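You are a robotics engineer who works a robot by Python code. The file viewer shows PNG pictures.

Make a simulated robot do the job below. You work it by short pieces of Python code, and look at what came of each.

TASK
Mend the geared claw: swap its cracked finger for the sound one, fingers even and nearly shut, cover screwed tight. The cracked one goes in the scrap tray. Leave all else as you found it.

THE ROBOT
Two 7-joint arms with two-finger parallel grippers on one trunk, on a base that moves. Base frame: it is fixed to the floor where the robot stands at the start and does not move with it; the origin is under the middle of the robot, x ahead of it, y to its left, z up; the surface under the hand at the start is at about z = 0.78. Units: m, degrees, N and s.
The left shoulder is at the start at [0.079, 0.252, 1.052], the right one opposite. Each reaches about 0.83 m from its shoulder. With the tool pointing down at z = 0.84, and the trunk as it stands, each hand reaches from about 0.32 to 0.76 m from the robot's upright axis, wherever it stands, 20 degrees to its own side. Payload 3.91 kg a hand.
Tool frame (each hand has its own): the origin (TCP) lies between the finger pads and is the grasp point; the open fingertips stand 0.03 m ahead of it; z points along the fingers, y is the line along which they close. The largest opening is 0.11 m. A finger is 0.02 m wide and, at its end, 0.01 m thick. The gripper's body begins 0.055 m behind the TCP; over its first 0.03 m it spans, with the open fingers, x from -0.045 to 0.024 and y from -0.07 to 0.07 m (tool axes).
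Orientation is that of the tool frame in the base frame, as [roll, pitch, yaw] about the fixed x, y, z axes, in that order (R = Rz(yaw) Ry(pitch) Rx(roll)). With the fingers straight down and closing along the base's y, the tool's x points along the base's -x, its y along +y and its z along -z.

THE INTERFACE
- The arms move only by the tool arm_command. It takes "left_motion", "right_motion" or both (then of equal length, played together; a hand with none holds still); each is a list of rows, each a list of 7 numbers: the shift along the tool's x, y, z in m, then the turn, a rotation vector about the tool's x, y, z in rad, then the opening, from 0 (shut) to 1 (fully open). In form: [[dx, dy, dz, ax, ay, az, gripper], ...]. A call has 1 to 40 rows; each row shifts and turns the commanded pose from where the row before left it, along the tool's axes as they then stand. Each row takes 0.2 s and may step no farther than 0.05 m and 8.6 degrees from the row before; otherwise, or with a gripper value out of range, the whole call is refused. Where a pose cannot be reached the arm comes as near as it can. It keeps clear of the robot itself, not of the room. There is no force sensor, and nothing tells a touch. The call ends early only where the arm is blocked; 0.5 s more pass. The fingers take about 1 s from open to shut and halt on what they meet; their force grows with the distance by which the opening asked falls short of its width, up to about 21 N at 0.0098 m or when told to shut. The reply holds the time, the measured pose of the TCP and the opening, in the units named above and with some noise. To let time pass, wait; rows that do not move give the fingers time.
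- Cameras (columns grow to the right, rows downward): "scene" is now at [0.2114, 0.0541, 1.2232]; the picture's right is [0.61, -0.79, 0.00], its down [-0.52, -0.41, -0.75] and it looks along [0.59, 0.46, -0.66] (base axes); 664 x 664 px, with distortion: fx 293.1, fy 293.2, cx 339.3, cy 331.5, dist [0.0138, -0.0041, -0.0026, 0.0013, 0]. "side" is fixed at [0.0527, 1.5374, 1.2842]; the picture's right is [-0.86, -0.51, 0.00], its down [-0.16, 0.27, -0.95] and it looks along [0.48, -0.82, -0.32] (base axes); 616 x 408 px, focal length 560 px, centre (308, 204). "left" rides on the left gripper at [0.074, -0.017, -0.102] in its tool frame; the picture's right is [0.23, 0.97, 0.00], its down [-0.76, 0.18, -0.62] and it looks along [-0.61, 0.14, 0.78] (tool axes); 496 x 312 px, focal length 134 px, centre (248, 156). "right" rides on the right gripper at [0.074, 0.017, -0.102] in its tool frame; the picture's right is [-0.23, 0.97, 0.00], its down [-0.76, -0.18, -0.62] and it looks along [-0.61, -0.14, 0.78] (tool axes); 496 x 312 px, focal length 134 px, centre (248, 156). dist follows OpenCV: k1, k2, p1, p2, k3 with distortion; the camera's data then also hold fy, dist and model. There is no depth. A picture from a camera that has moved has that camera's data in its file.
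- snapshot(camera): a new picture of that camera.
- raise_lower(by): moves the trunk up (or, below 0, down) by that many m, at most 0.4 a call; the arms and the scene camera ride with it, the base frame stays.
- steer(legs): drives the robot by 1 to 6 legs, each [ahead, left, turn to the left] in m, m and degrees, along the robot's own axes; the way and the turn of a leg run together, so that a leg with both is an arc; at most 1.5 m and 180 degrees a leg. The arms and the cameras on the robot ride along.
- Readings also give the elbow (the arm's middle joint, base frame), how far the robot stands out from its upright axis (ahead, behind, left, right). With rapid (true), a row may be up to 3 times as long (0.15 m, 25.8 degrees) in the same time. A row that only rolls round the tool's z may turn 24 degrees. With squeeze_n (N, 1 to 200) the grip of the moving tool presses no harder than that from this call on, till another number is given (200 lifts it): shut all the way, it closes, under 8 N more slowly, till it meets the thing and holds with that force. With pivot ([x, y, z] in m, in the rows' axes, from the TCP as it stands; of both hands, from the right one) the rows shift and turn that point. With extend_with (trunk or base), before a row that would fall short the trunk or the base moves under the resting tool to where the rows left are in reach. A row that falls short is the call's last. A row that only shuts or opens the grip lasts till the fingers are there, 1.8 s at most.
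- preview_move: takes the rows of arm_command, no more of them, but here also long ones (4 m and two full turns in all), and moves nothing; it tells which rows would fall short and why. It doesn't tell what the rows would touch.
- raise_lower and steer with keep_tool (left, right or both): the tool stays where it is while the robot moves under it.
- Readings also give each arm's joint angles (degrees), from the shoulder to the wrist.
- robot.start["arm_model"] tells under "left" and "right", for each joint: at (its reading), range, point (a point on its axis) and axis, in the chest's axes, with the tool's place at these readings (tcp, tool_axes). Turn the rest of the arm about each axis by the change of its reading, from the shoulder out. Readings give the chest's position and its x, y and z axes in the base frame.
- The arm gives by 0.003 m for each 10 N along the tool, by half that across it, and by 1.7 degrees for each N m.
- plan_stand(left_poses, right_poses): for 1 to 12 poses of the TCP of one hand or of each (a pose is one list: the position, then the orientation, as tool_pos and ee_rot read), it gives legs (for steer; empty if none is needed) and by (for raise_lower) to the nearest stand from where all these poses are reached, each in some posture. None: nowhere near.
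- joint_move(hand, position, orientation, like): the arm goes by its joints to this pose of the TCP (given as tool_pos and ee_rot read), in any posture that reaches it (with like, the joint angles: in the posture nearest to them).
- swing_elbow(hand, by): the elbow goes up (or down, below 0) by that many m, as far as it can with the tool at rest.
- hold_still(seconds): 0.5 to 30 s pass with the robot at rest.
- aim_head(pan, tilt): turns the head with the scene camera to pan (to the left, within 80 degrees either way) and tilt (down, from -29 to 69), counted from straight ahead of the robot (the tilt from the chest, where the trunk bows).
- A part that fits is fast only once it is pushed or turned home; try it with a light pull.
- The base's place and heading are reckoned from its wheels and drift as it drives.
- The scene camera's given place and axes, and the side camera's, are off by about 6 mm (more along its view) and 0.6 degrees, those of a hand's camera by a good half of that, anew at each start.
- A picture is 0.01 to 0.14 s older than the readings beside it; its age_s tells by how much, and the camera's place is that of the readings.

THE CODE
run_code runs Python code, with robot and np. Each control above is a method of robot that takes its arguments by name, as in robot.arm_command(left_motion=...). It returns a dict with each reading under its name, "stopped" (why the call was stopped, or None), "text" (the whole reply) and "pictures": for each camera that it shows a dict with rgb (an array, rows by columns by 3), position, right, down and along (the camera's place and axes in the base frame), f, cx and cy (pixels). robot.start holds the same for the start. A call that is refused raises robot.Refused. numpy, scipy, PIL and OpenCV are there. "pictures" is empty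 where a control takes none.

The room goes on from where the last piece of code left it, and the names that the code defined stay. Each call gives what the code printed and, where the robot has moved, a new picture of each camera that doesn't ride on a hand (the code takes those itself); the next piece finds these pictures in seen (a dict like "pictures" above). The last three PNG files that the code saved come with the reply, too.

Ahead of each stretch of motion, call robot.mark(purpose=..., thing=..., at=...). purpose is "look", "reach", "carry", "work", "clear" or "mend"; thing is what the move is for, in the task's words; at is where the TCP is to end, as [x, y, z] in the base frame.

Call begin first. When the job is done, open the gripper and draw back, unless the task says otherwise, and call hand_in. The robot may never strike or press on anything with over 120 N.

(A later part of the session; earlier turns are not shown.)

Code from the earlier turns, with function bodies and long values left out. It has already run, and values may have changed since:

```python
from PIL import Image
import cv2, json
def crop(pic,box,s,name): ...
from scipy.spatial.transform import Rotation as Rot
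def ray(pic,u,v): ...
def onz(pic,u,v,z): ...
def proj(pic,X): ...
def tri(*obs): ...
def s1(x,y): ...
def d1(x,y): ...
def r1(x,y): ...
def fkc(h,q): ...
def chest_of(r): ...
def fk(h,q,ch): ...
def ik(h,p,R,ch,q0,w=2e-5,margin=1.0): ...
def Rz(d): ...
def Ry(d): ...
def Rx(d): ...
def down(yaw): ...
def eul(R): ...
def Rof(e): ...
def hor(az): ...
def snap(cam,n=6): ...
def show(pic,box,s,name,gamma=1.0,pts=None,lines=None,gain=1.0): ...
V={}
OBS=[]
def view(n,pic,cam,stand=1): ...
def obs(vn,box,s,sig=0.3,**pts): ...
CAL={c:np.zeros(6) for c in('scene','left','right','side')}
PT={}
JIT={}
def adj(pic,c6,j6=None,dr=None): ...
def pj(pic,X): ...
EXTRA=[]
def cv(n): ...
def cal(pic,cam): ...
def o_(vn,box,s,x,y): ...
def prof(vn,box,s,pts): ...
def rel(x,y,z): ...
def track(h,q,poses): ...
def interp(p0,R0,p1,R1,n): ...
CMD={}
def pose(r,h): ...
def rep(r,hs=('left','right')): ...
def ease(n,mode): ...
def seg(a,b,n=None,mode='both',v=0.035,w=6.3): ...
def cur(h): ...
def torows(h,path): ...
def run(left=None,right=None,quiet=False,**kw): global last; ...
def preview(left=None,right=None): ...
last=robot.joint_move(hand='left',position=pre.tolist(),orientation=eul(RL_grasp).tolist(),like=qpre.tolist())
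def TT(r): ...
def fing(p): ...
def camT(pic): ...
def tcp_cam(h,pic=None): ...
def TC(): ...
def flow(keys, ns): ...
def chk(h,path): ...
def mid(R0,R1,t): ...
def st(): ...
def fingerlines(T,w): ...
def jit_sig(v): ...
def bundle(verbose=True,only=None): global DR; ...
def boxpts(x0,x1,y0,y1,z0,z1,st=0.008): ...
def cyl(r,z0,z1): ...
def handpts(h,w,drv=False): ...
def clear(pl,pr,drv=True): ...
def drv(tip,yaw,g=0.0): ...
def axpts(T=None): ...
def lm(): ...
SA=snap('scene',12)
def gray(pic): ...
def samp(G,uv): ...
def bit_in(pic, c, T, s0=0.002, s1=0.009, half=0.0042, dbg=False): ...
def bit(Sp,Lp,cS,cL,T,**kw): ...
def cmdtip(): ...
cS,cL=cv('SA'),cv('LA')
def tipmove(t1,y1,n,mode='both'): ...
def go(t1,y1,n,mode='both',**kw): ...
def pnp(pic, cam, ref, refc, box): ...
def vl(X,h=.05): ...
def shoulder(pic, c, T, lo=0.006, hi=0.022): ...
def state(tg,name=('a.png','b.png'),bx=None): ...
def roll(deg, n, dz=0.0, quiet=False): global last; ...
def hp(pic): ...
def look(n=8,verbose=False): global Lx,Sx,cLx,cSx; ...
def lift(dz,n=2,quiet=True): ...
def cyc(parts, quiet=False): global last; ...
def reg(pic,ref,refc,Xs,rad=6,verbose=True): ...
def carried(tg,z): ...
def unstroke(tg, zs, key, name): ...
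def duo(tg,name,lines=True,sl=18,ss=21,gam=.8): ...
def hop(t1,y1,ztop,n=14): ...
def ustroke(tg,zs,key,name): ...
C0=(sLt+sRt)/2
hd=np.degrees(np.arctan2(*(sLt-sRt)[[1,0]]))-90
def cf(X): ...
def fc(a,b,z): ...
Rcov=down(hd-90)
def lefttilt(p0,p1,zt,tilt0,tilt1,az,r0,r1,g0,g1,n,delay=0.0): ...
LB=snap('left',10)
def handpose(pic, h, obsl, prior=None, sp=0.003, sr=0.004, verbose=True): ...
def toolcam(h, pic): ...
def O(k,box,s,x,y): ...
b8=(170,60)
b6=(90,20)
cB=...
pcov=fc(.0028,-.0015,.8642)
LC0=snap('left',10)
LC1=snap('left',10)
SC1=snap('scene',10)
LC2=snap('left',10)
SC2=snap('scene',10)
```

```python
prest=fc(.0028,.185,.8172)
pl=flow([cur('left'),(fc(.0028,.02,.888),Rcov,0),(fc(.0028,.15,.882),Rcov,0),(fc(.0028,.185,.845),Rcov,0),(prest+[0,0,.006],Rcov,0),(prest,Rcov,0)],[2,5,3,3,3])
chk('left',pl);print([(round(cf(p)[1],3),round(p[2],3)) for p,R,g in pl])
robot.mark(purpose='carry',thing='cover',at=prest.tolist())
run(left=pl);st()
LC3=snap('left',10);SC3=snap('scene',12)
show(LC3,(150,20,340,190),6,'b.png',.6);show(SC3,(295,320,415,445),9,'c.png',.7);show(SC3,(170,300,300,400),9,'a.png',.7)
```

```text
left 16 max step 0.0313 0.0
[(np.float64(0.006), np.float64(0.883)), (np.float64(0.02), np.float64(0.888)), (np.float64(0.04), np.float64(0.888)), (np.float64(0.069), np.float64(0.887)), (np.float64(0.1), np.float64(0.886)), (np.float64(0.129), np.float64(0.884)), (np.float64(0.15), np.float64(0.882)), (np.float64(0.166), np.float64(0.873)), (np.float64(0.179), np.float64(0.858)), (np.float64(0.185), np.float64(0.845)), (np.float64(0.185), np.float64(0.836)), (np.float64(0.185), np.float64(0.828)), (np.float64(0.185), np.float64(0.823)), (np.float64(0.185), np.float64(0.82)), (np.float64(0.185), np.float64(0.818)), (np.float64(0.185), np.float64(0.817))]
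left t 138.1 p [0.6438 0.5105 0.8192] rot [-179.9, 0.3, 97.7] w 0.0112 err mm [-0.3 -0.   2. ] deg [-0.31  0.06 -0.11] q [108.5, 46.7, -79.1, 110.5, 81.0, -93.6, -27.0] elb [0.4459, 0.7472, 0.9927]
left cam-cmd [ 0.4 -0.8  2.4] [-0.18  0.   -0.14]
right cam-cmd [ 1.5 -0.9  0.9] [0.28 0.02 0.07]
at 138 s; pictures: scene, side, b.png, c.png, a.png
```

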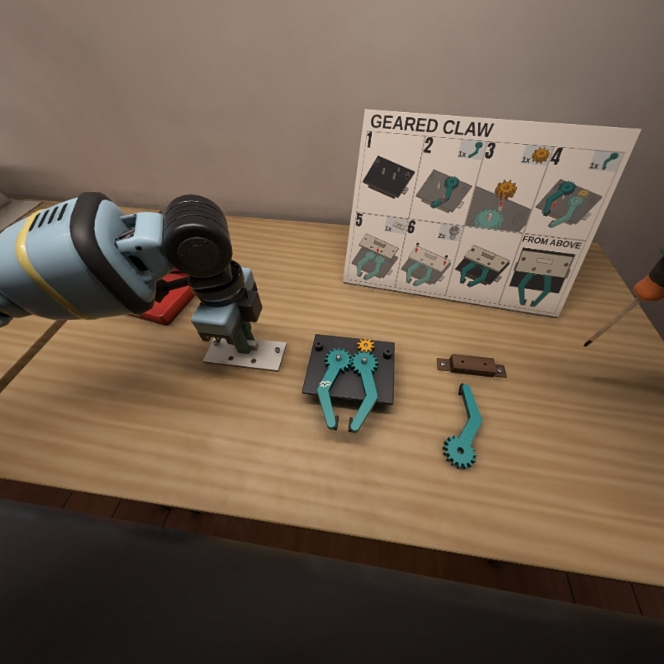

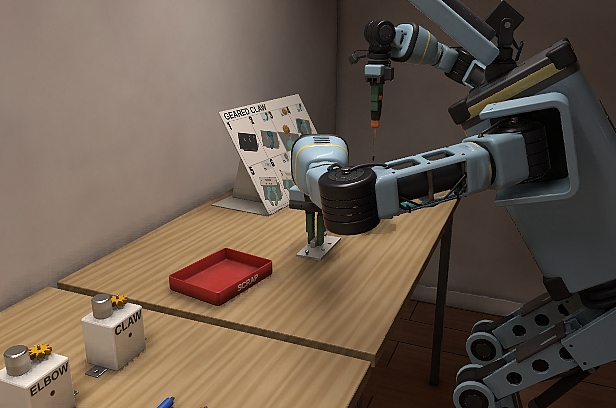

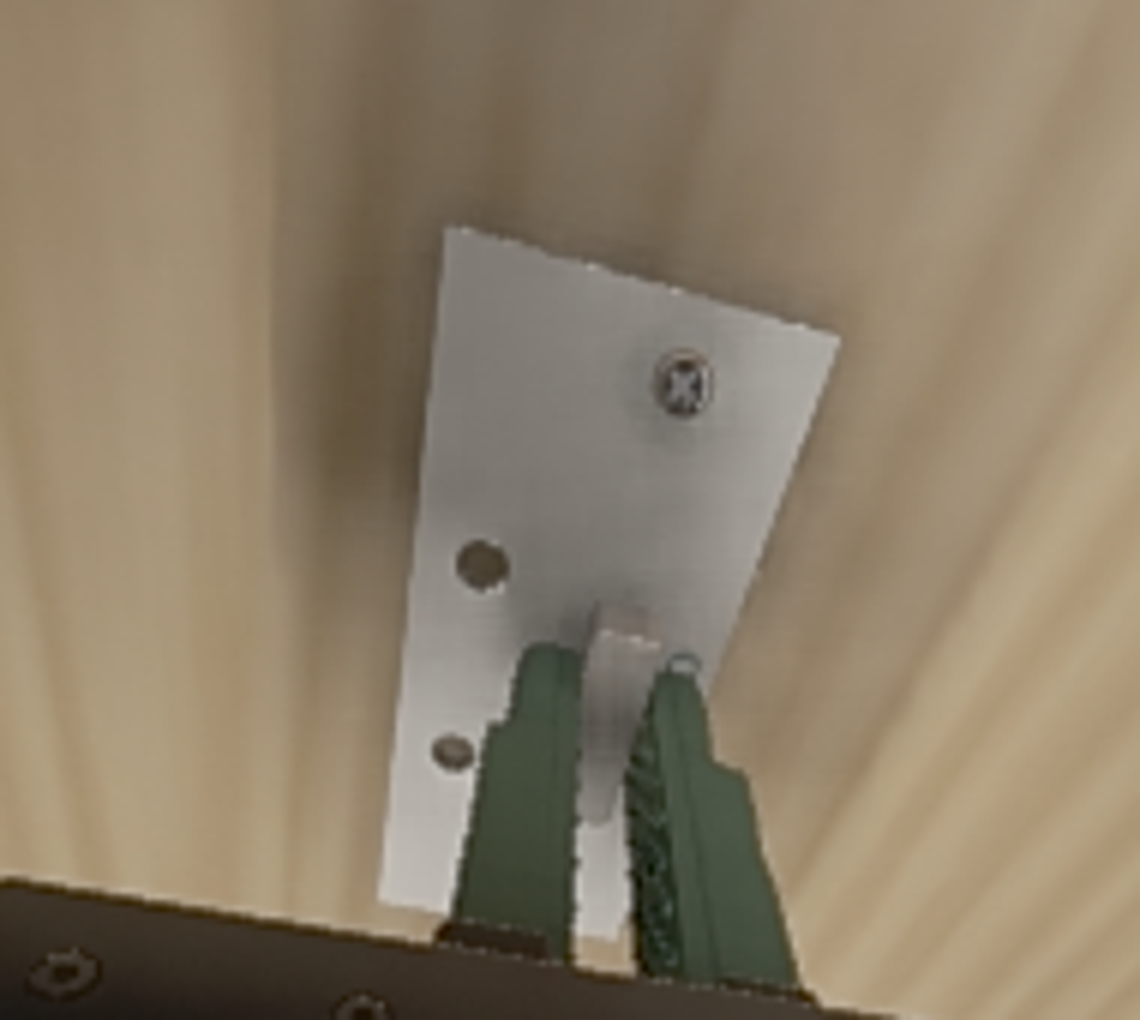

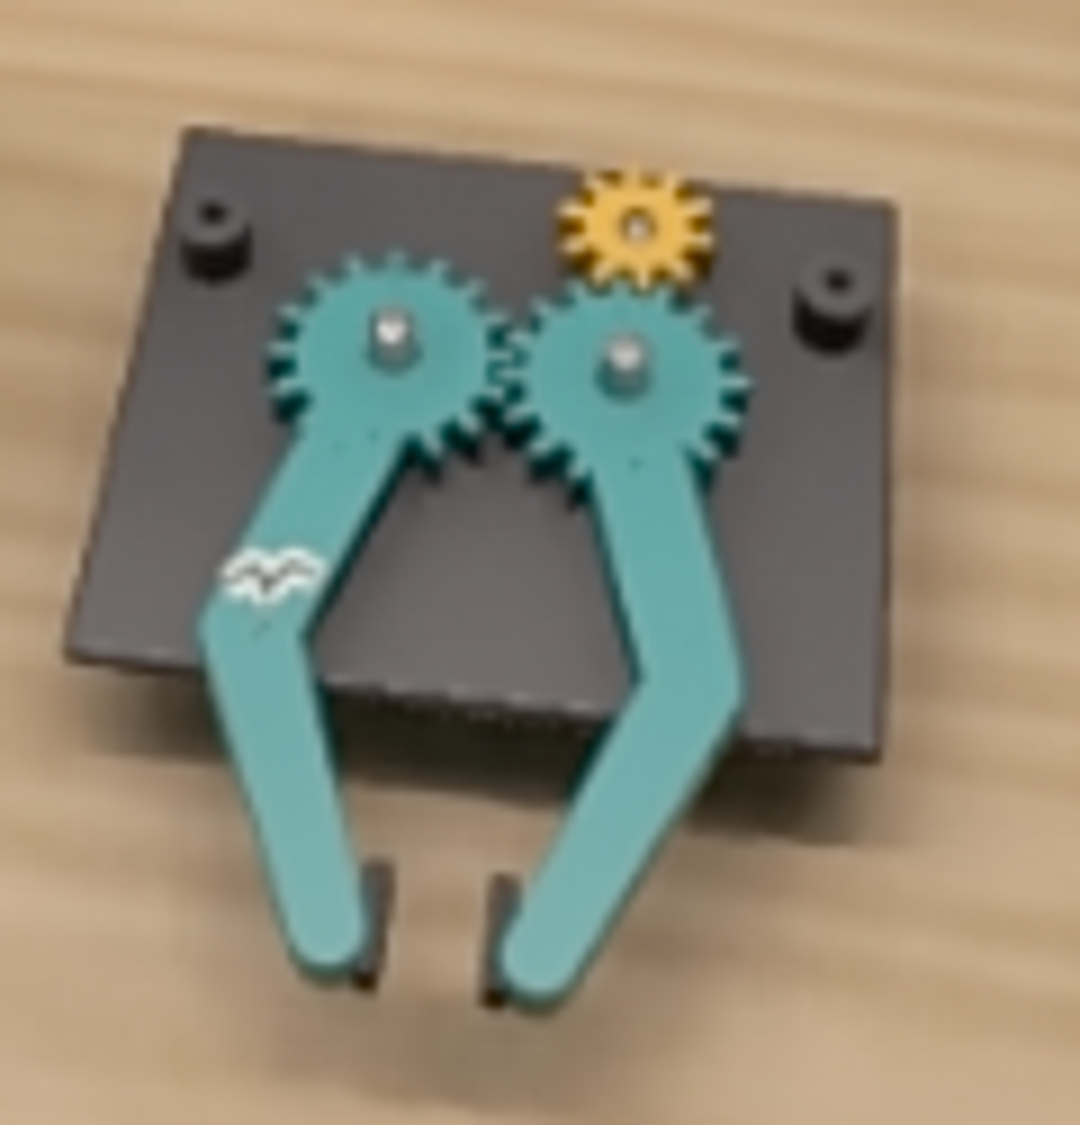

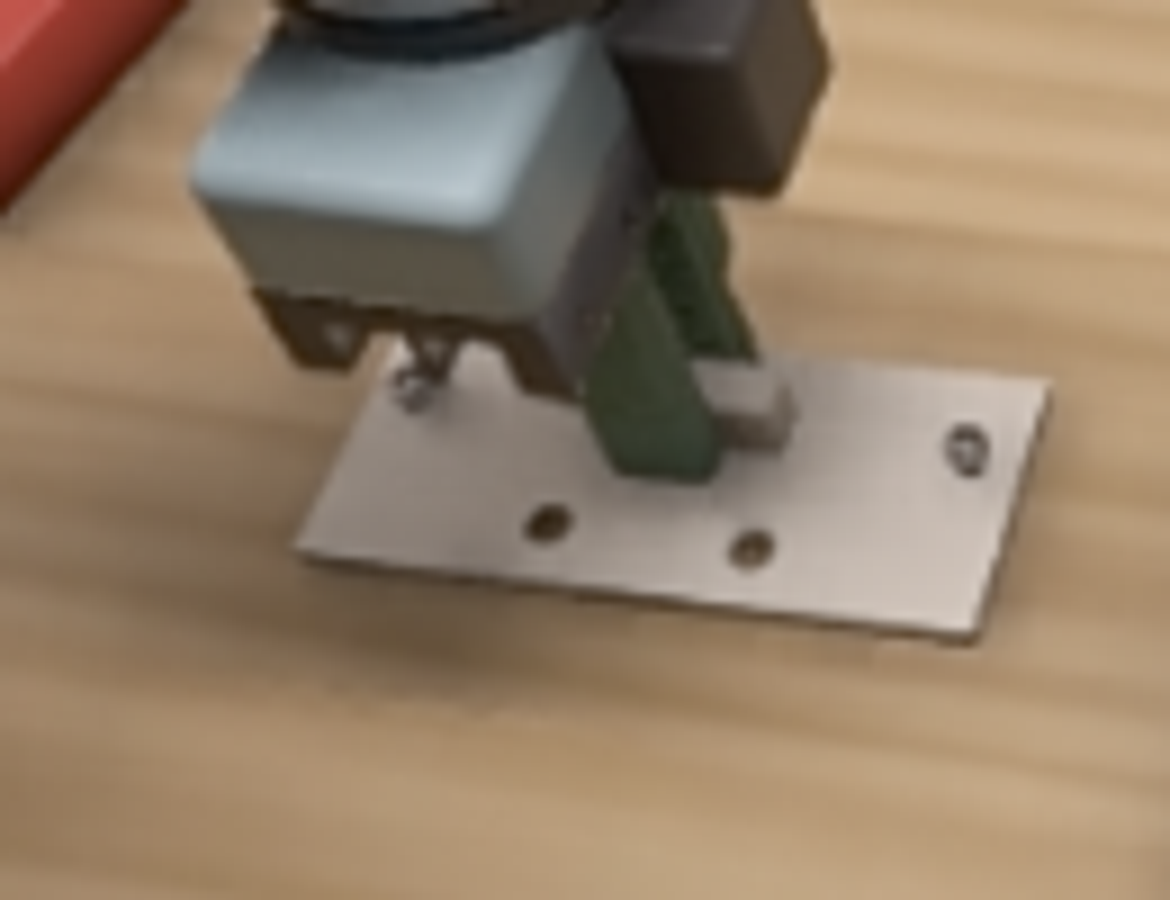

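```python
LMT=[PT[k].copy() for k in('bFL','bFR','h1','h2','b1','b2','hub')]+[onz(cS,*uv,z) for uv,z in(((334,427),.823),((355,429),.823),((325,384),.823),((346,282),.781),((557,316),.781))]
cC3=reg(SC3,SA,cS,LMT)
def rect(pic,c,z,a0,a1,b0,b1,res=.0002,frame=None):
    # top view: image up = +first axis, image left = +second axis
    A=np.arange(a1,a0,-res);B=np.arange(b1,b0,-res);BB,AA=np.meshgrid(B,A)
    L=np.stack([AA.ravel(),BB.ravel(),np.full(AA.size,z)],1)
    X=(np.r_[C0[:2],0]+L@Rz(hd).T) if frame is None else L@frame[1].T+frame[0]
    uv=pj(c,X).reshape(len(A),len(B),2).astype(np.float32)-.5
    return cv2.remap(pic['img'].astype(np.float32),uv[...,0],uv[...,1],cv2.INTER_CUBIC)
def save(a,name,g=.7): Image.fromarray((255*(np.clip(a,0,255)/255)**g).astype(np.uint8)).save(name)
def teal(a): return (a[...,1]-a[...,0])/(a[...,1]+a[...,0]+10)
ZF=.823
t1_=rect(SC3,cC3,ZF,-.14,.03,-.07,.07);t2_=rect(LB,cB,ZF,-.14,.03,-.07,.07)
save(np.hstack([t1_,t2_]),'a.png')
def edges(a,rows,b0,b1,a1=.03,bb=.07,res=.0002):
    # half-level edges of the teal band in each row, between b0 and b1
    out=[]
    for x in rows:
        i=int(round((a1-x)/res));j0=int((bb-b1)/res);j1=int((bb-b0)/res);p=(a[i-2:i+3,j0:j1,1]-a[i-2:i+3,j0:j1,0]).mean(0)
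        th=(np.percentile(p,85)+min(p[:5].mean(),p[-5:].mean(),0))/2;k=np.where(p>th)[0];out.append((x,bb-(j0+k[0])*res,bb-(j0+k[-1])*res))
    return np.array(out)
for a_ in(t1_,t2_):
    for b0,b1 in((.008,.055),(-.055,-.008)):
        E=edges(a_,[-.048,-.051,-.054,-.057,-.06,-.063] if b0>0 else np.arange(-.05,-.072,-.003),b0,b1);k1=np.polyfit(E[:,0]+.0239,E[:,1],1);k2=np.polyfit(E[:,0]+.0239,E[:,2],1)
        print(np.degrees(np.arctan([k1[0],k2[0]])),'at hub',k1[1],k2[1],'mid at -0.06',(np.polyval(k1,-.0361)+np.polyval(k2,-.0361))/2,'w',np.polyval(k1,-.0361)-np.polyval(k2,-.0361))
```

```text
reg mm [ 0.1 -0.5 -1.4] given [ 0.1 -0.1 -1.4] deg [ 0.06 -0.03  0.  ] cc [0.97 0.72 1.   1.   0.97 0.96 0.98 0.99 0.99 0.99 0.95 0.98] res 0.34
[-16.3482 -15.6422] at hub 0.028264000000000004 0.010785333333333343 mid at -0.06 0.02987333333333333 w 0.017959999999999997
[17.4472 16.3649] at hub -0.00984714285714287 -0.02840238095238099 mid at -0.06 -0.03009801587301587 w 0.017810317460317464
[-16.5489 -18.1398] at hub 0.027410285714285696 0.008580571428571451 mid at -0.06 0.02927238095238095 w 0.0177295238095238
[17.4886 16.8243] at hub -0.010793095238095228 -0.02910785714285715 mid at -0.06 -0.031095634920634906 w 0.017856349206349195
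at 138 s; pictures: a.png
```

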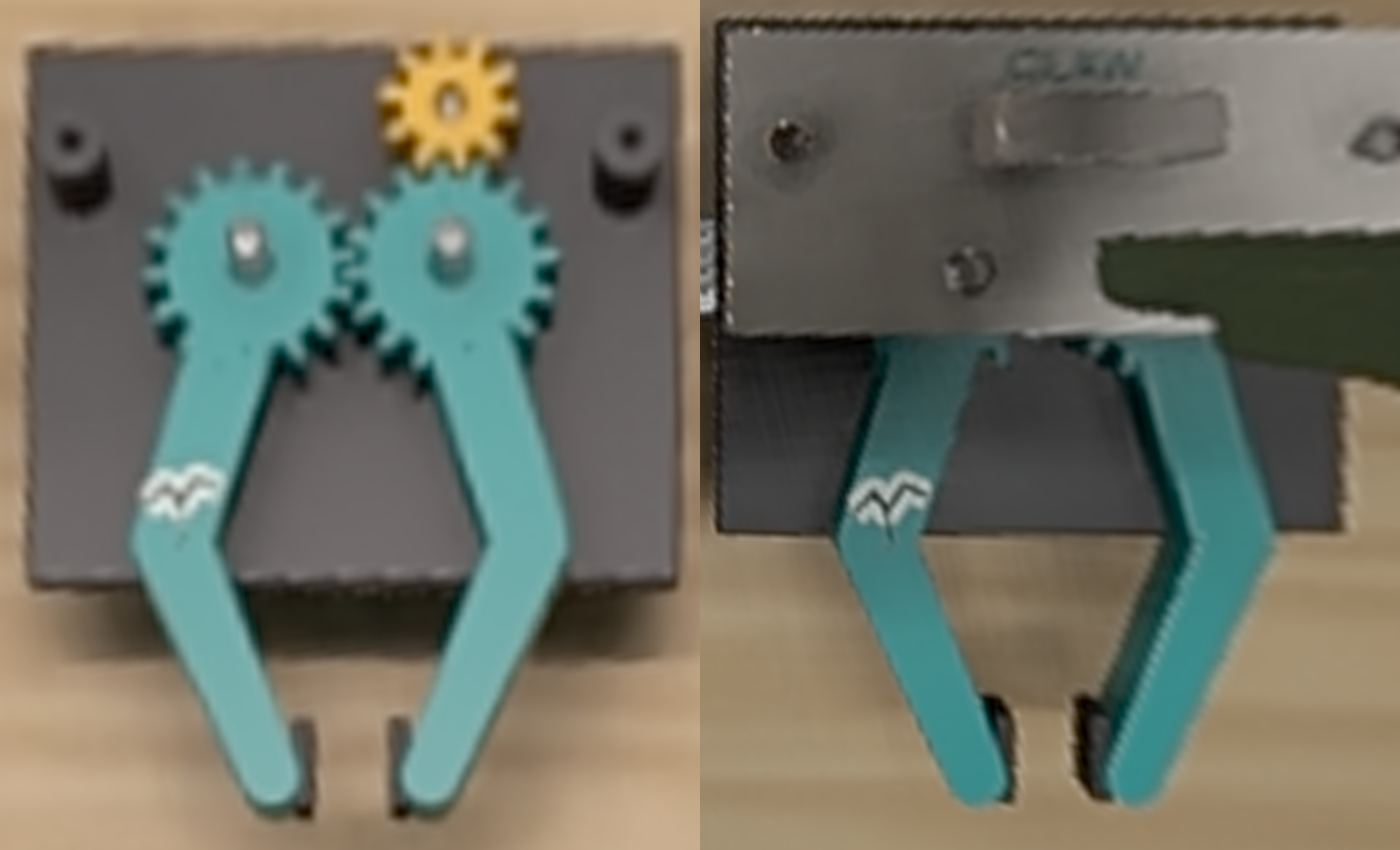

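```python
robot.mark(purpose='clear',thing='cover',at=(prest+[0,0,.04]).tolist())
prest2=prest+[0,0,.0016]
run(left=[(prest2,Rcov,0.0),(prest2,Rcov,.25)],quiet=True);rep(last,['left']);LC4=snap('left',8)
ANG=16.0;hubL=np.array([-.0239,.0198]);gl=hubL+.039*np.array([-np.cos(np.radians(ANG)),np.sin(np.radians(ANG))])
Rf=down(hd-180-ANG);pf=fc(gl[0],gl[1],.8435)
def yawpath(keys,ns):
    # keys: (p,yaw,g); smooth path with the hand pointing down
    from scipy.interpolate import PchipInterpolator
    T=np.r_[0,np.cumsum(ns)].astype(float);K=np.array([np.r_[k[0],k[1],k[2]] for k in keys])
    c=PchipInterpolator(np.r_[T[0]-2,T,T[-1]+2],np.r_[K[:1],K,K[-1:]])
    return [(c(t)[:3],down(c(t)[3]),float(c(t)[4])) for t in np.arange(1,T[-1]+1)]
y0=hd-90;y1=hd-180-ANG
pl=yawpath([(prest2,y0,.25),(prest2+[0,0,.028],y0,.25),(fc(-.015,.15,.885),y0-30,.28),(pf+[0,0,.033],y1,.30)],[3,3,8])
chk('left',pl);rr=preview(left=pl+[(pf,Rf,.3)]);assert 'every row' in rr['text']
robot.mark(purpose='reach',thing='cracked finger',at=pf.tolist())
run(left=pl,rapid=True);st()
LD=snap('left',10);SD=snap('scene',8)
posts=[fc(0,.056,.8285),fc(0,-.056,.8285),fc(-.0239,.0198,.8235),fc(-.0239,-.0198,.8235),PT['bFL'],PT['bFR']]
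show(LD,(130,20,350,200),6,'a.png',.6,pts=pj(cal(LD,'left'),np.array(posts)));show(SD,(170,300,300,400),9,'b.png',.7)
```

```text
left t 138.8 p [0.6438 0.5105 0.8192] rot [-179.9, 0.3, 97.7] w 0.0275 err mm [-0.3 -0.   0.4] deg [-0.31  0.06 -0.11] q [108.5, 46.7, -79.0, 110.6, 81.0, -93.6, -27.0] elb [0.4459, 0.7472, 0.9927]
left 14 max step 0.0225 12.6
every row is in reach
left t 142.1 p [0.6007 0.3494 0.8776] rot [180.0, -0.2, -8.1] w 0.0319 err mm [-0.8  0.6  1.1] deg [-0.03 -0.2   0.09] q [115.2, 24.3, -79.3, 114.6, 86.5, -99.7, -106.1] elb [0.5273, 0.6465, 1.018]
left cam-cmd [-0.2 -0.4  0.5] [ 0.01 -0.11  0.17]
right cam-cmd [ 1.7 -0.7  0.8] [0.28 0.02 0.07]
at 142 s; pictures: scene, side, a.png, b.png
```

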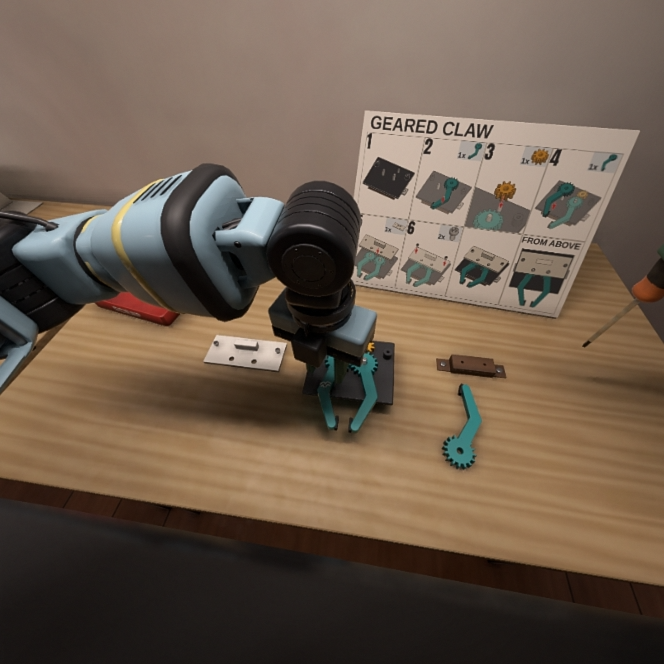

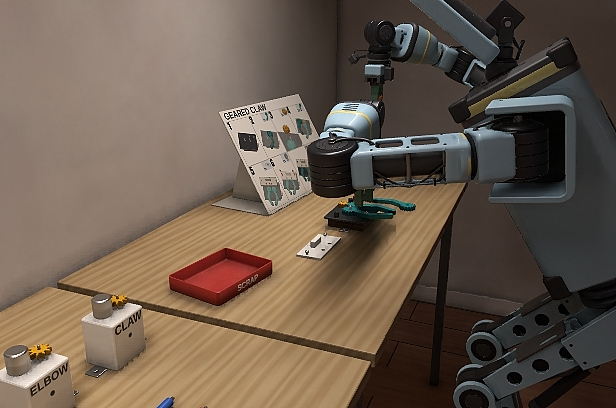

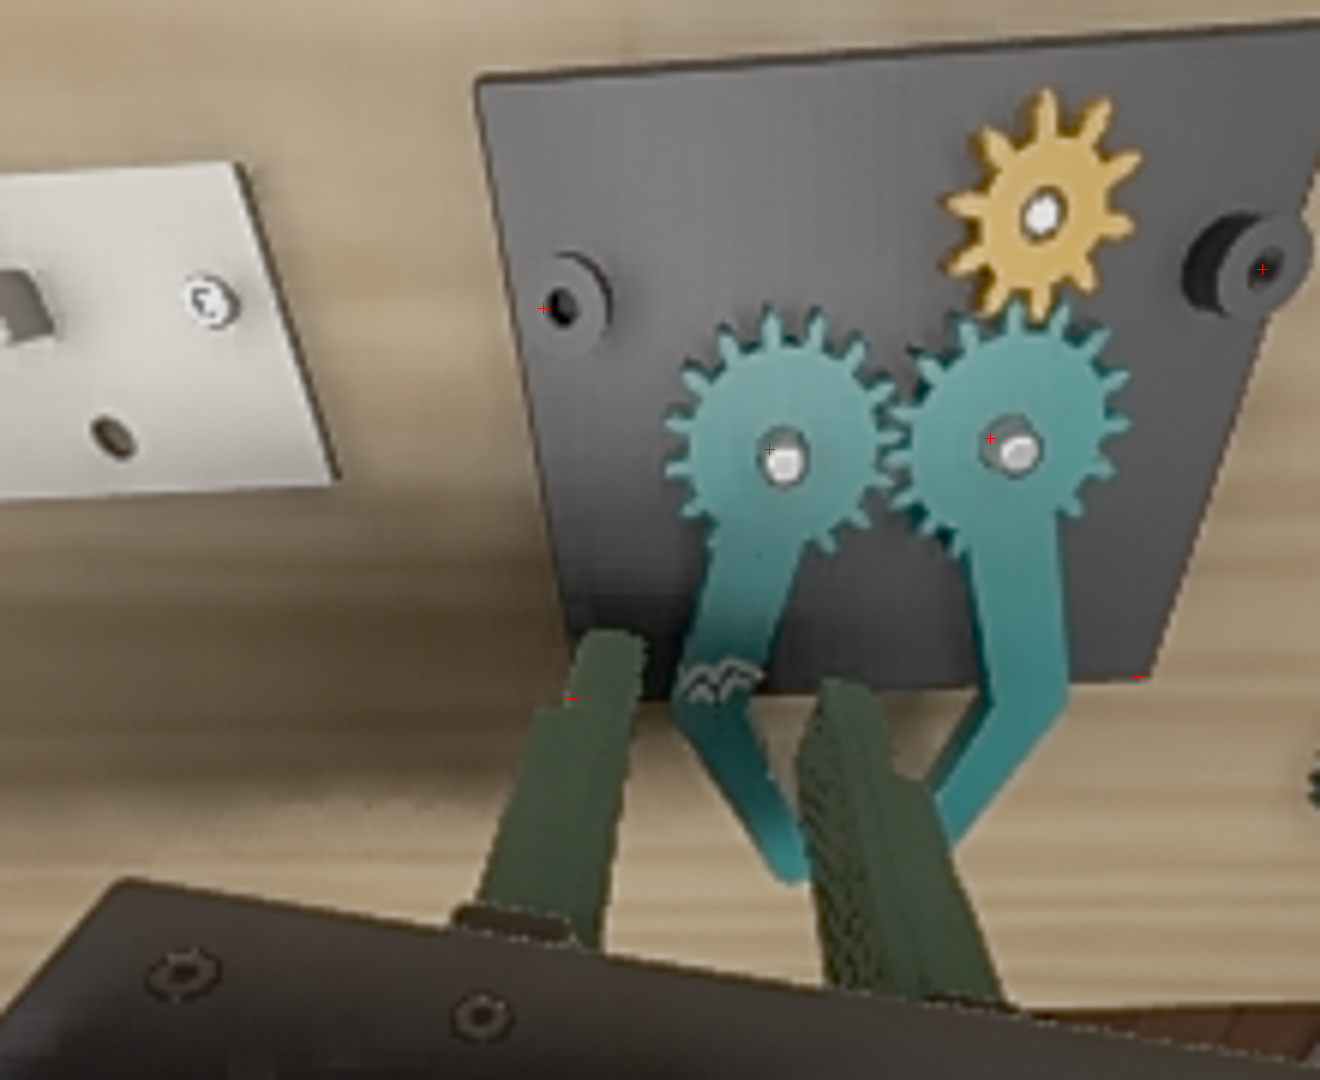

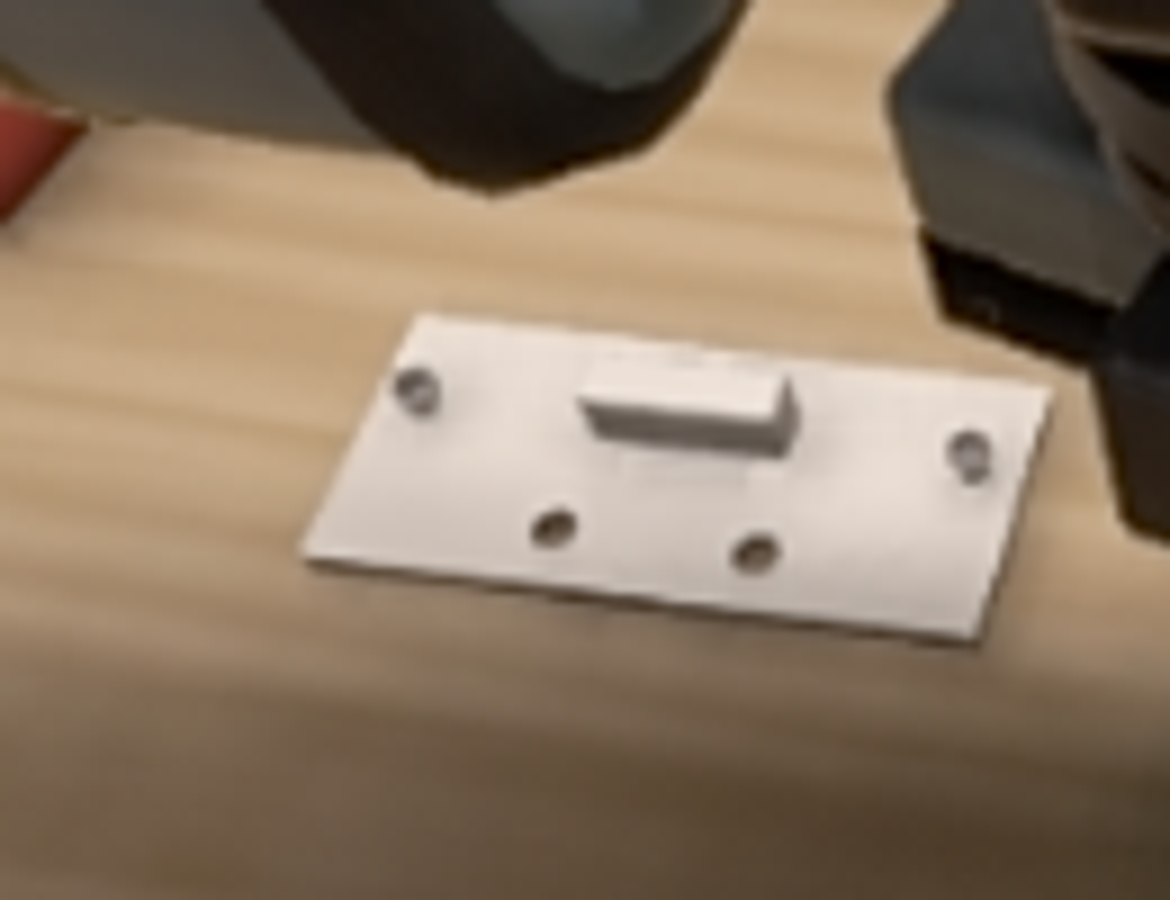

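```python
bD=(130,20)
view('LB',LB,'left');view('LD',LD,'left');view('SC3',SC3,'scene')
obs('LB',b8,8,0.25,pL=(505,374),cBL=(911,104),cBR=(660,838),b1=(561,940));obs('LB',b8,8,0.4,bFR=(178,692));obs('LB',b6,6,0.4,bFL=(596,145),cFL=(835,224))
obs('SC3',(295,320),9,0.15,oL=(213,213),oR=(836,281),pn=(637,228),tL=(391,330),tR=(627,353));obs('SC3',(295,320),9,0.3,bBL=(186,128),bFL=(64,654),bFR=(882,755))
for k in('h1','h2','b1','b2','hub'): u=pj(cC3,PT[k])[0];OBS.append(('SC3',k,u[0],u[1],.15))
obs('LD',bD,6,0.2,oL=(561,307),oR=(1267,268),pn=(1043,215),tL=(784,464),tR=(1018,453));obs('LD',bD,6,0.4,bBL=(476,79),bFR=(1151,678))
obs('LA',(150,0),6,0.5,bBL=(417,750))
PT.update(oL=fc(0,.056,.827),oR=fc(0,-.056,.827),tL=fc(-.024,.02,.833),tR=fc(-.024,-.02,.833))
EXTRA.append(lambda p:np.r_[(p['oL']-p['sL'])[:2],(p['oR']-p['sR'])[:2],(p['tL']-p['pL'])[:2],(p['tR']-p['pR'])[:2],p['oL'][2]-p['oR'][2],p['tL'][2]-p['tR'][2]]/.0002)
def jit_sig(v): return np.array([.001]*3+[.002]*3) if V[v]['cam'] in('left','right') else np.array([.0005]*3+[.0012]*3)
PT0={k:v.copy() for k,v in PT.items()};CAL0={k:v.copy() for k,v in CAL.items()};JIT0=dict(JIT)
bundle(only=[])
for k in('sL','sR','pL','pR','oL','oR','tL','tR','pn','bBL','bFL','bFR','hub','cFL'): print(k,cf(PT[k]))
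def truepose(vn):
    c=cv(vn);pic=V[vn]['pic'];h=V[vn]['cam'];c0=cal(pic,h);p,R=tcp_cam(h,pic);Q=Rot.from_rotvec(JIT[vn][3:]).as_matrix()
    return c['position']+Q@(p-c0['position']),Q@R
p,R=truepose('LD');print('true-cmd',Rz(hd).T@(p-CMD['left'][0])*1e3,np.degrees(Rz(hd).T@Rot.from_matrix(R@CMD['left'][1].T).as_rotvec()))
TCL=toolcam('left',LD)
for n,(x,y) in dict(Mf=(518,527),Pf=(793,591),Pb=(754,700)).items(): print(n,onz(TCL,170+x/8,60+y/8,.0295))
ID=(np.zeros(3),np.eye(3))
zt=(R.T@(fc(gl[0],gl[1],.8235)-p))[2]
a_=rect(LD,TCL,zt,-.04,.07,-.04,.07,frame=ID);a_[:,350]=[255,0,0];a_[350,:]=[255,0,0];save(a_,'a.png')
```

```text
S0 rms 0.22 jit [-0.  -0.1  0. ] [-0.03 -0.01  0.01] []
R0 rms 0.4 jit [ 0.2  0.3 -0.2] [ 0.01 -0.   -0.04] [('hub', [0.6, -0.3])]
D0 rms 0.22 jit [ 0. -0.  0.] [0. 0. 0.] []
S2 rms 0.14 jit [ 0.3 -0.1 -0.2] [0.04 0.01 0.  ] []
R2 rms 0.12 jit [ 0.5 -0.7  0.2] [-0.03 -0.03  0.01] []
L2 rms 0.4 jit [ 0.1  0.1 -0.2] [0.04 0.   0.01] [('@lMb', [0.1, 1.1]), ('@lPf', [0.0, -0.6]), ('@lPb', [-0.2, -0.8])]
L3 rms 0.35 jit [-1.   0.6 -0. ] [ 0.02  0.09 -0.05] [('cFR', [-0.7, -0.3]), ('@lMb', [0.1, 1.1]), ('@lPf', [0.0, -0.6]), ('@lPb', [-0.2, -0.8])]
S3 rms 0.16 jit [-0.2  0.2  0.2] [-0.01 -0.01 -0.02] []
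R6 rms 0.17 jit [0.6 0.1 0.9] [-0.02 -0.05  0.02] []
L6 rms 0.1 jit [-0.2  0.1 -0. ] [-0.01 -0.01 -0.02] []
L9 rms 0.22 jit [-0.5  0.2 -0.7] [ 0.02  0.01 -0.06] []
R9 rms 0.11 jit [-0.2  1.  -0.6] [0.05 0.02 0.05] []
LA rms 0.27 jit [-0.4  1.4  1.1] [ 0.03 -0.02 -0.05] [('bBL', [-0.4, -0.8])]
SA rms 0.07 jit [-0.1  0.   0.1] [ 0.01 -0.01  0.01] []
RA rms 0.12 jit [ 0.  -0.1  0.2] [-0.01 -0.    0.01] []
LB rms 0.28 jit [-1.5  1.   0.1] [0.02 0.02 0.02] [('cFL', [-0.3, 0.7])]
LD rms 0.11 jit [-0.2  1.5 -0.5] [ 0.09 -0.   -0.  ] []
SC3 rms 0.15 jit [ 0.1  0.  -0. ] [-0. -0. -0.] []
scene [-2.7 -2.7 -2.3] [ 0.    0.05 -0.26]
left [-2.3 -0.5 -0.1] [ 0.16 -0.11 -0.2 ]
right [ 2.3 -3.2  2.7] [ 0.25 -0.   -0.1 ]
side [ 0.4 -2.2  1.8] [-0.2  -0.01 -0.05]
sL [-0.      0.0555  0.8335]
sR [ 0.0002 -0.0559  0.8335]
pL [-0.0239  0.0196  0.832 ]
pR [-0.0238 -0.02    0.8321]
oL [0.     0.0555 0.8258]
oR [ 0.0002 -0.0558  0.8259]
tL [-0.024   0.0197  0.8319]
tR [-0.0238 -0.0201  0.832 ]
pn [ 0.0084 -0.0201  0.8238]
bBL [0.029  0.0667 0.8098]
bFL [-0.0807  0.0661  0.8108]
bFR [-0.0804 -0.0673  0.8108]
hub [-0.1272 -0.1628  0.7923]
cFL [-0.0357  0.065   0.8315]
true-cmd [-0.1552  1.2532 -0.0942] [ 0.0848 -0.1252  0.1697]
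Mf [ 0.0092 -0.0193  0.0295]
Pf [0.0085 0.0193 0.0295]
Pb [-0.0102  0.0196  0.0295]
at 142 s; pictures: a.png
```

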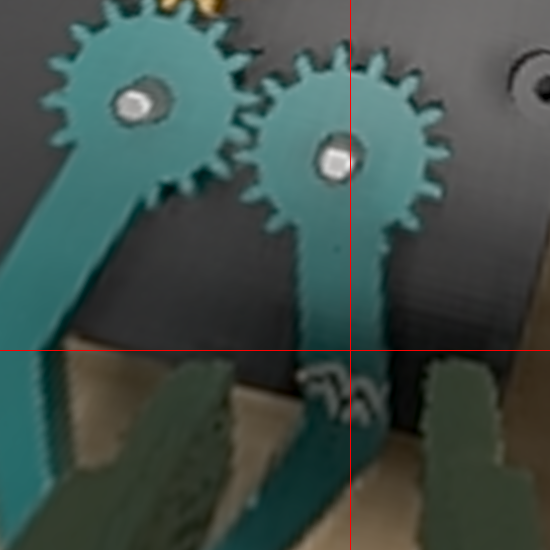

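```python
pf=fc(gl[0],gl[1],.8432)+Rf[:,1]*.0015
robot.mark(purpose='reach',thing='cracked finger',at=pf.tolist())
run(left=seg(cur('left'),(pf,Rf,.26),n=4));LE0=snap('left',10)
run(left=[(pf,Rf,0.0)]);st();LE1=snap('left',14);SE1=snap('scene',8)
def toolview(pic,z,name=None,box=(-.10,.07,-.05,.07)):
    a_=rect(pic,TCL,z,*box,frame=ID)
    if name: b_=a_.copy();b_[:,int(box[3]/.0002)]=[255,0,0];b_[int(box[1]/.0002),:]=[255,0,0];save(b_,name)
    return a_
a0=toolview(LE0,.0197);a1=toolview(LE1,.0197);b_=np.hstack([a0,a1]);b_[350]=[255,0,0];b_[:,350]=[255,0,0];b_[:,950]=[255,0,0];save(b_,'a.png')
show(LE1,(150,20,370,200),6,'b.png',.6)
```

```text
left t 143.4 p [0.6008 0.3461 0.8443] rot [-179.9, -0.1, -8.0] w 0.0292 err mm [-0.5 -1.2  1.1] deg [ 0.08 -0.11  0.19] q [112.0, 24.3, -81.8, 114.3, 82.4, -97.4, -106.6] elb [0.5251, 0.6426, 0.9971]
left t 143.9 p [0.6009 0.3461 0.8441] rot [-179.9, -0.1, -8.0] w 0.0153 err mm [-0.4 -1.2  0.9] deg [ 0.08 -0.11  0.19] q [112.0, 24.3, -81.8, 114.3, 82.4, -97.4, -106.6] elb [0.5251, 0.6426, 0.9971]
left cam-cmd [ 0.5 -0.9 -0.8] [ 0.09 -0.08  0.08]
right cam-cmd [ 1.7 -0.8  0.7] [0.28 0.03 0.06]
at 144 s; pictures: scene, side, a.png, b.png
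```

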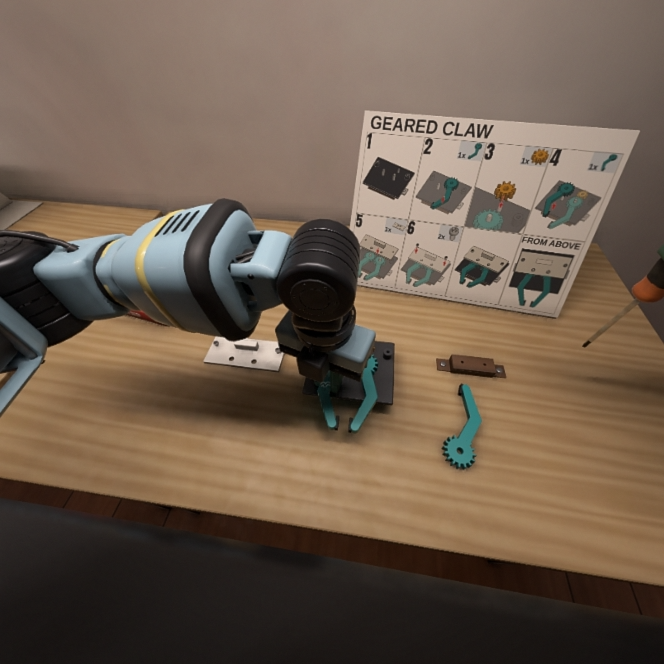

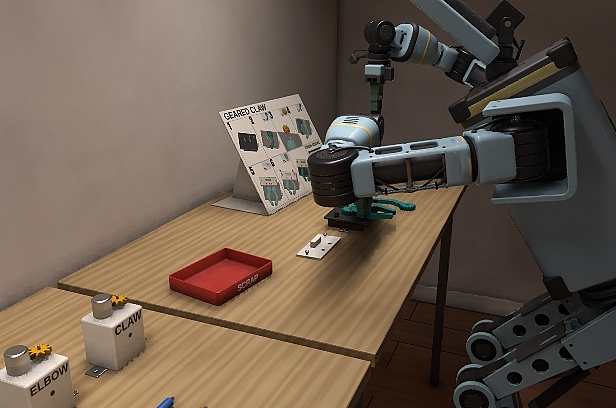

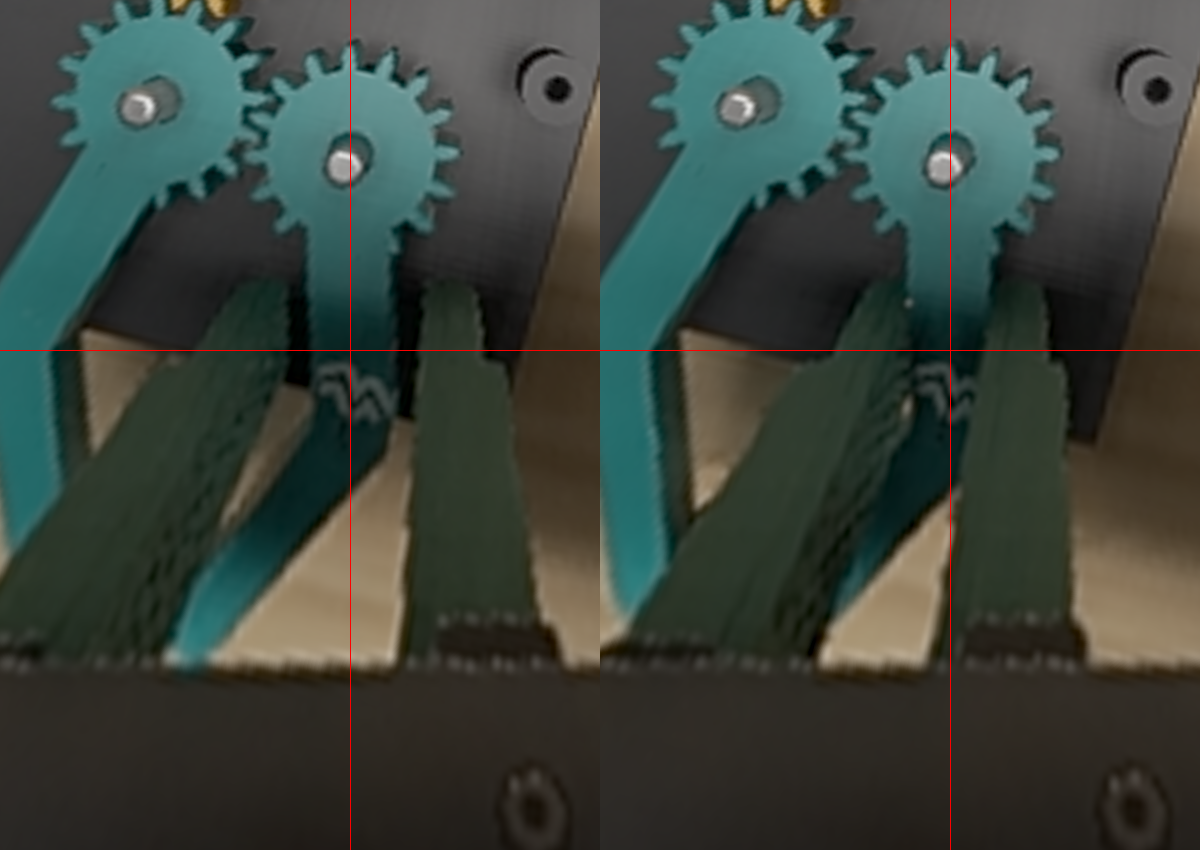

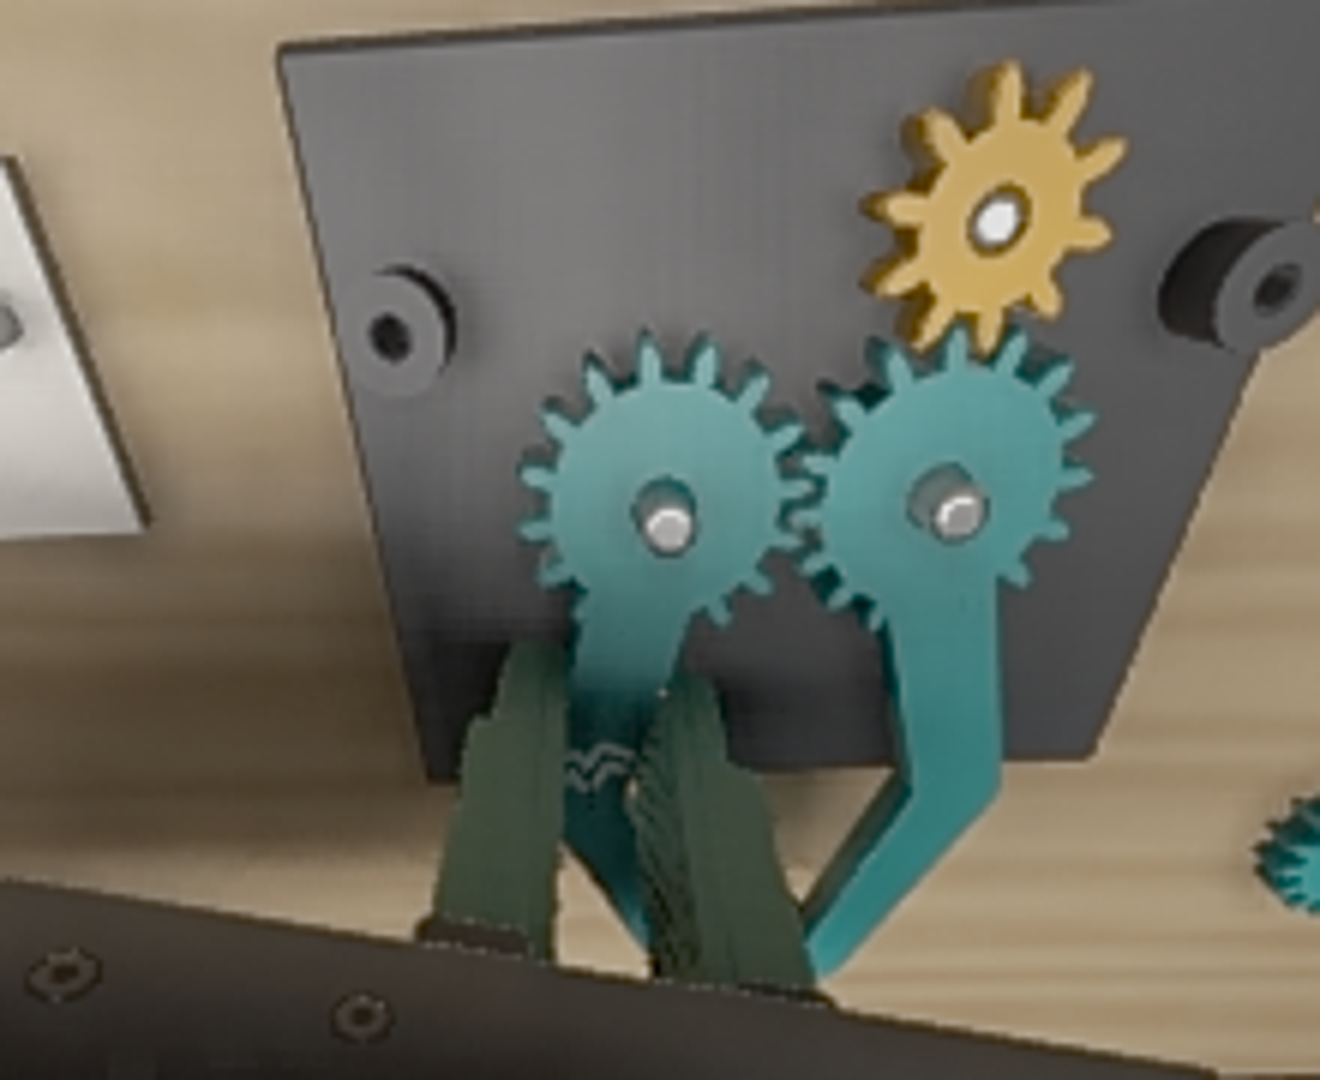

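```python
robot.mark(purpose='carry',thing='cracked finger',at=[0.722,0.76,0.816])
run(left=seg(cur('left'),(pf+[0,0,.028],Rf,0),n=7,mode='in'));st()
LE2=snap('left',14);SE2=snap('scene',8)
show(LE2,(150,20,370,200),6,'b.png',.6)
cE2=reg(SE2,SA,cS,[LMT[i] for i in(1,2,3,4,5,6,8,10,11)])
show(SE2,(295,320,415,445),8,'c.png',.7)
print('tray rim',[tri((cv('S0'),215+a/8,230+b/8),(cv('S2'),c,d),(cv('D0'),e,f)) for a,b,c,d,e,f in[(90,188,89.5,295,216.5,293.5),(368,330,164,318,272,260.5),(622,195,202,272,226,247.5),(355,80,134.5,256.5,168.5,276.5)]])
```

```text
left t 145.7 p [0.6003 0.3467 0.8712] rot [-179.9, -0.1, -8.0] w 0.0153 err mm [-1.  -0.6  0. ] deg [ 0.08 -0.11  0.19] q [115.4, 24.1, -80.3, 114.5, 86.4, -98.9, -105.9] elb [0.5305, 0.6437, 1.0165]
left cam-cmd [ 0.7 -1.2 -0.6] [ 0.01 -0.04  0.14]
right cam-cmd [ 1.7 -0.8  0.8] [0.28 0.02 0.06]
reg mm [ 0.  -0.3 -0.3] given [ 0. -0.  0.] deg [ 0.04 -0.04 -0.04] cc [0.64 1.   1.   0.98 0.99 0.98 0.97 0.16 1.  ] res 0.13
tray rim [(array([0.6593, 0.8426, 0.8079]), [0.0022, 0.0016, 0.0007]), (array([0.6512, 0.6742, 0.8085]), [0.001, 0.0018, 0.0018]), (array([0.7743, 0.6715, 0.8114]), [0.0011, 0.0014, 0.0007]), (array([0.7822, 0.8365, 0.8089]), [0.0016, 0.0016, 0.0003])]
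at 146 s; pictures: scene, side, b.png, c.png
```

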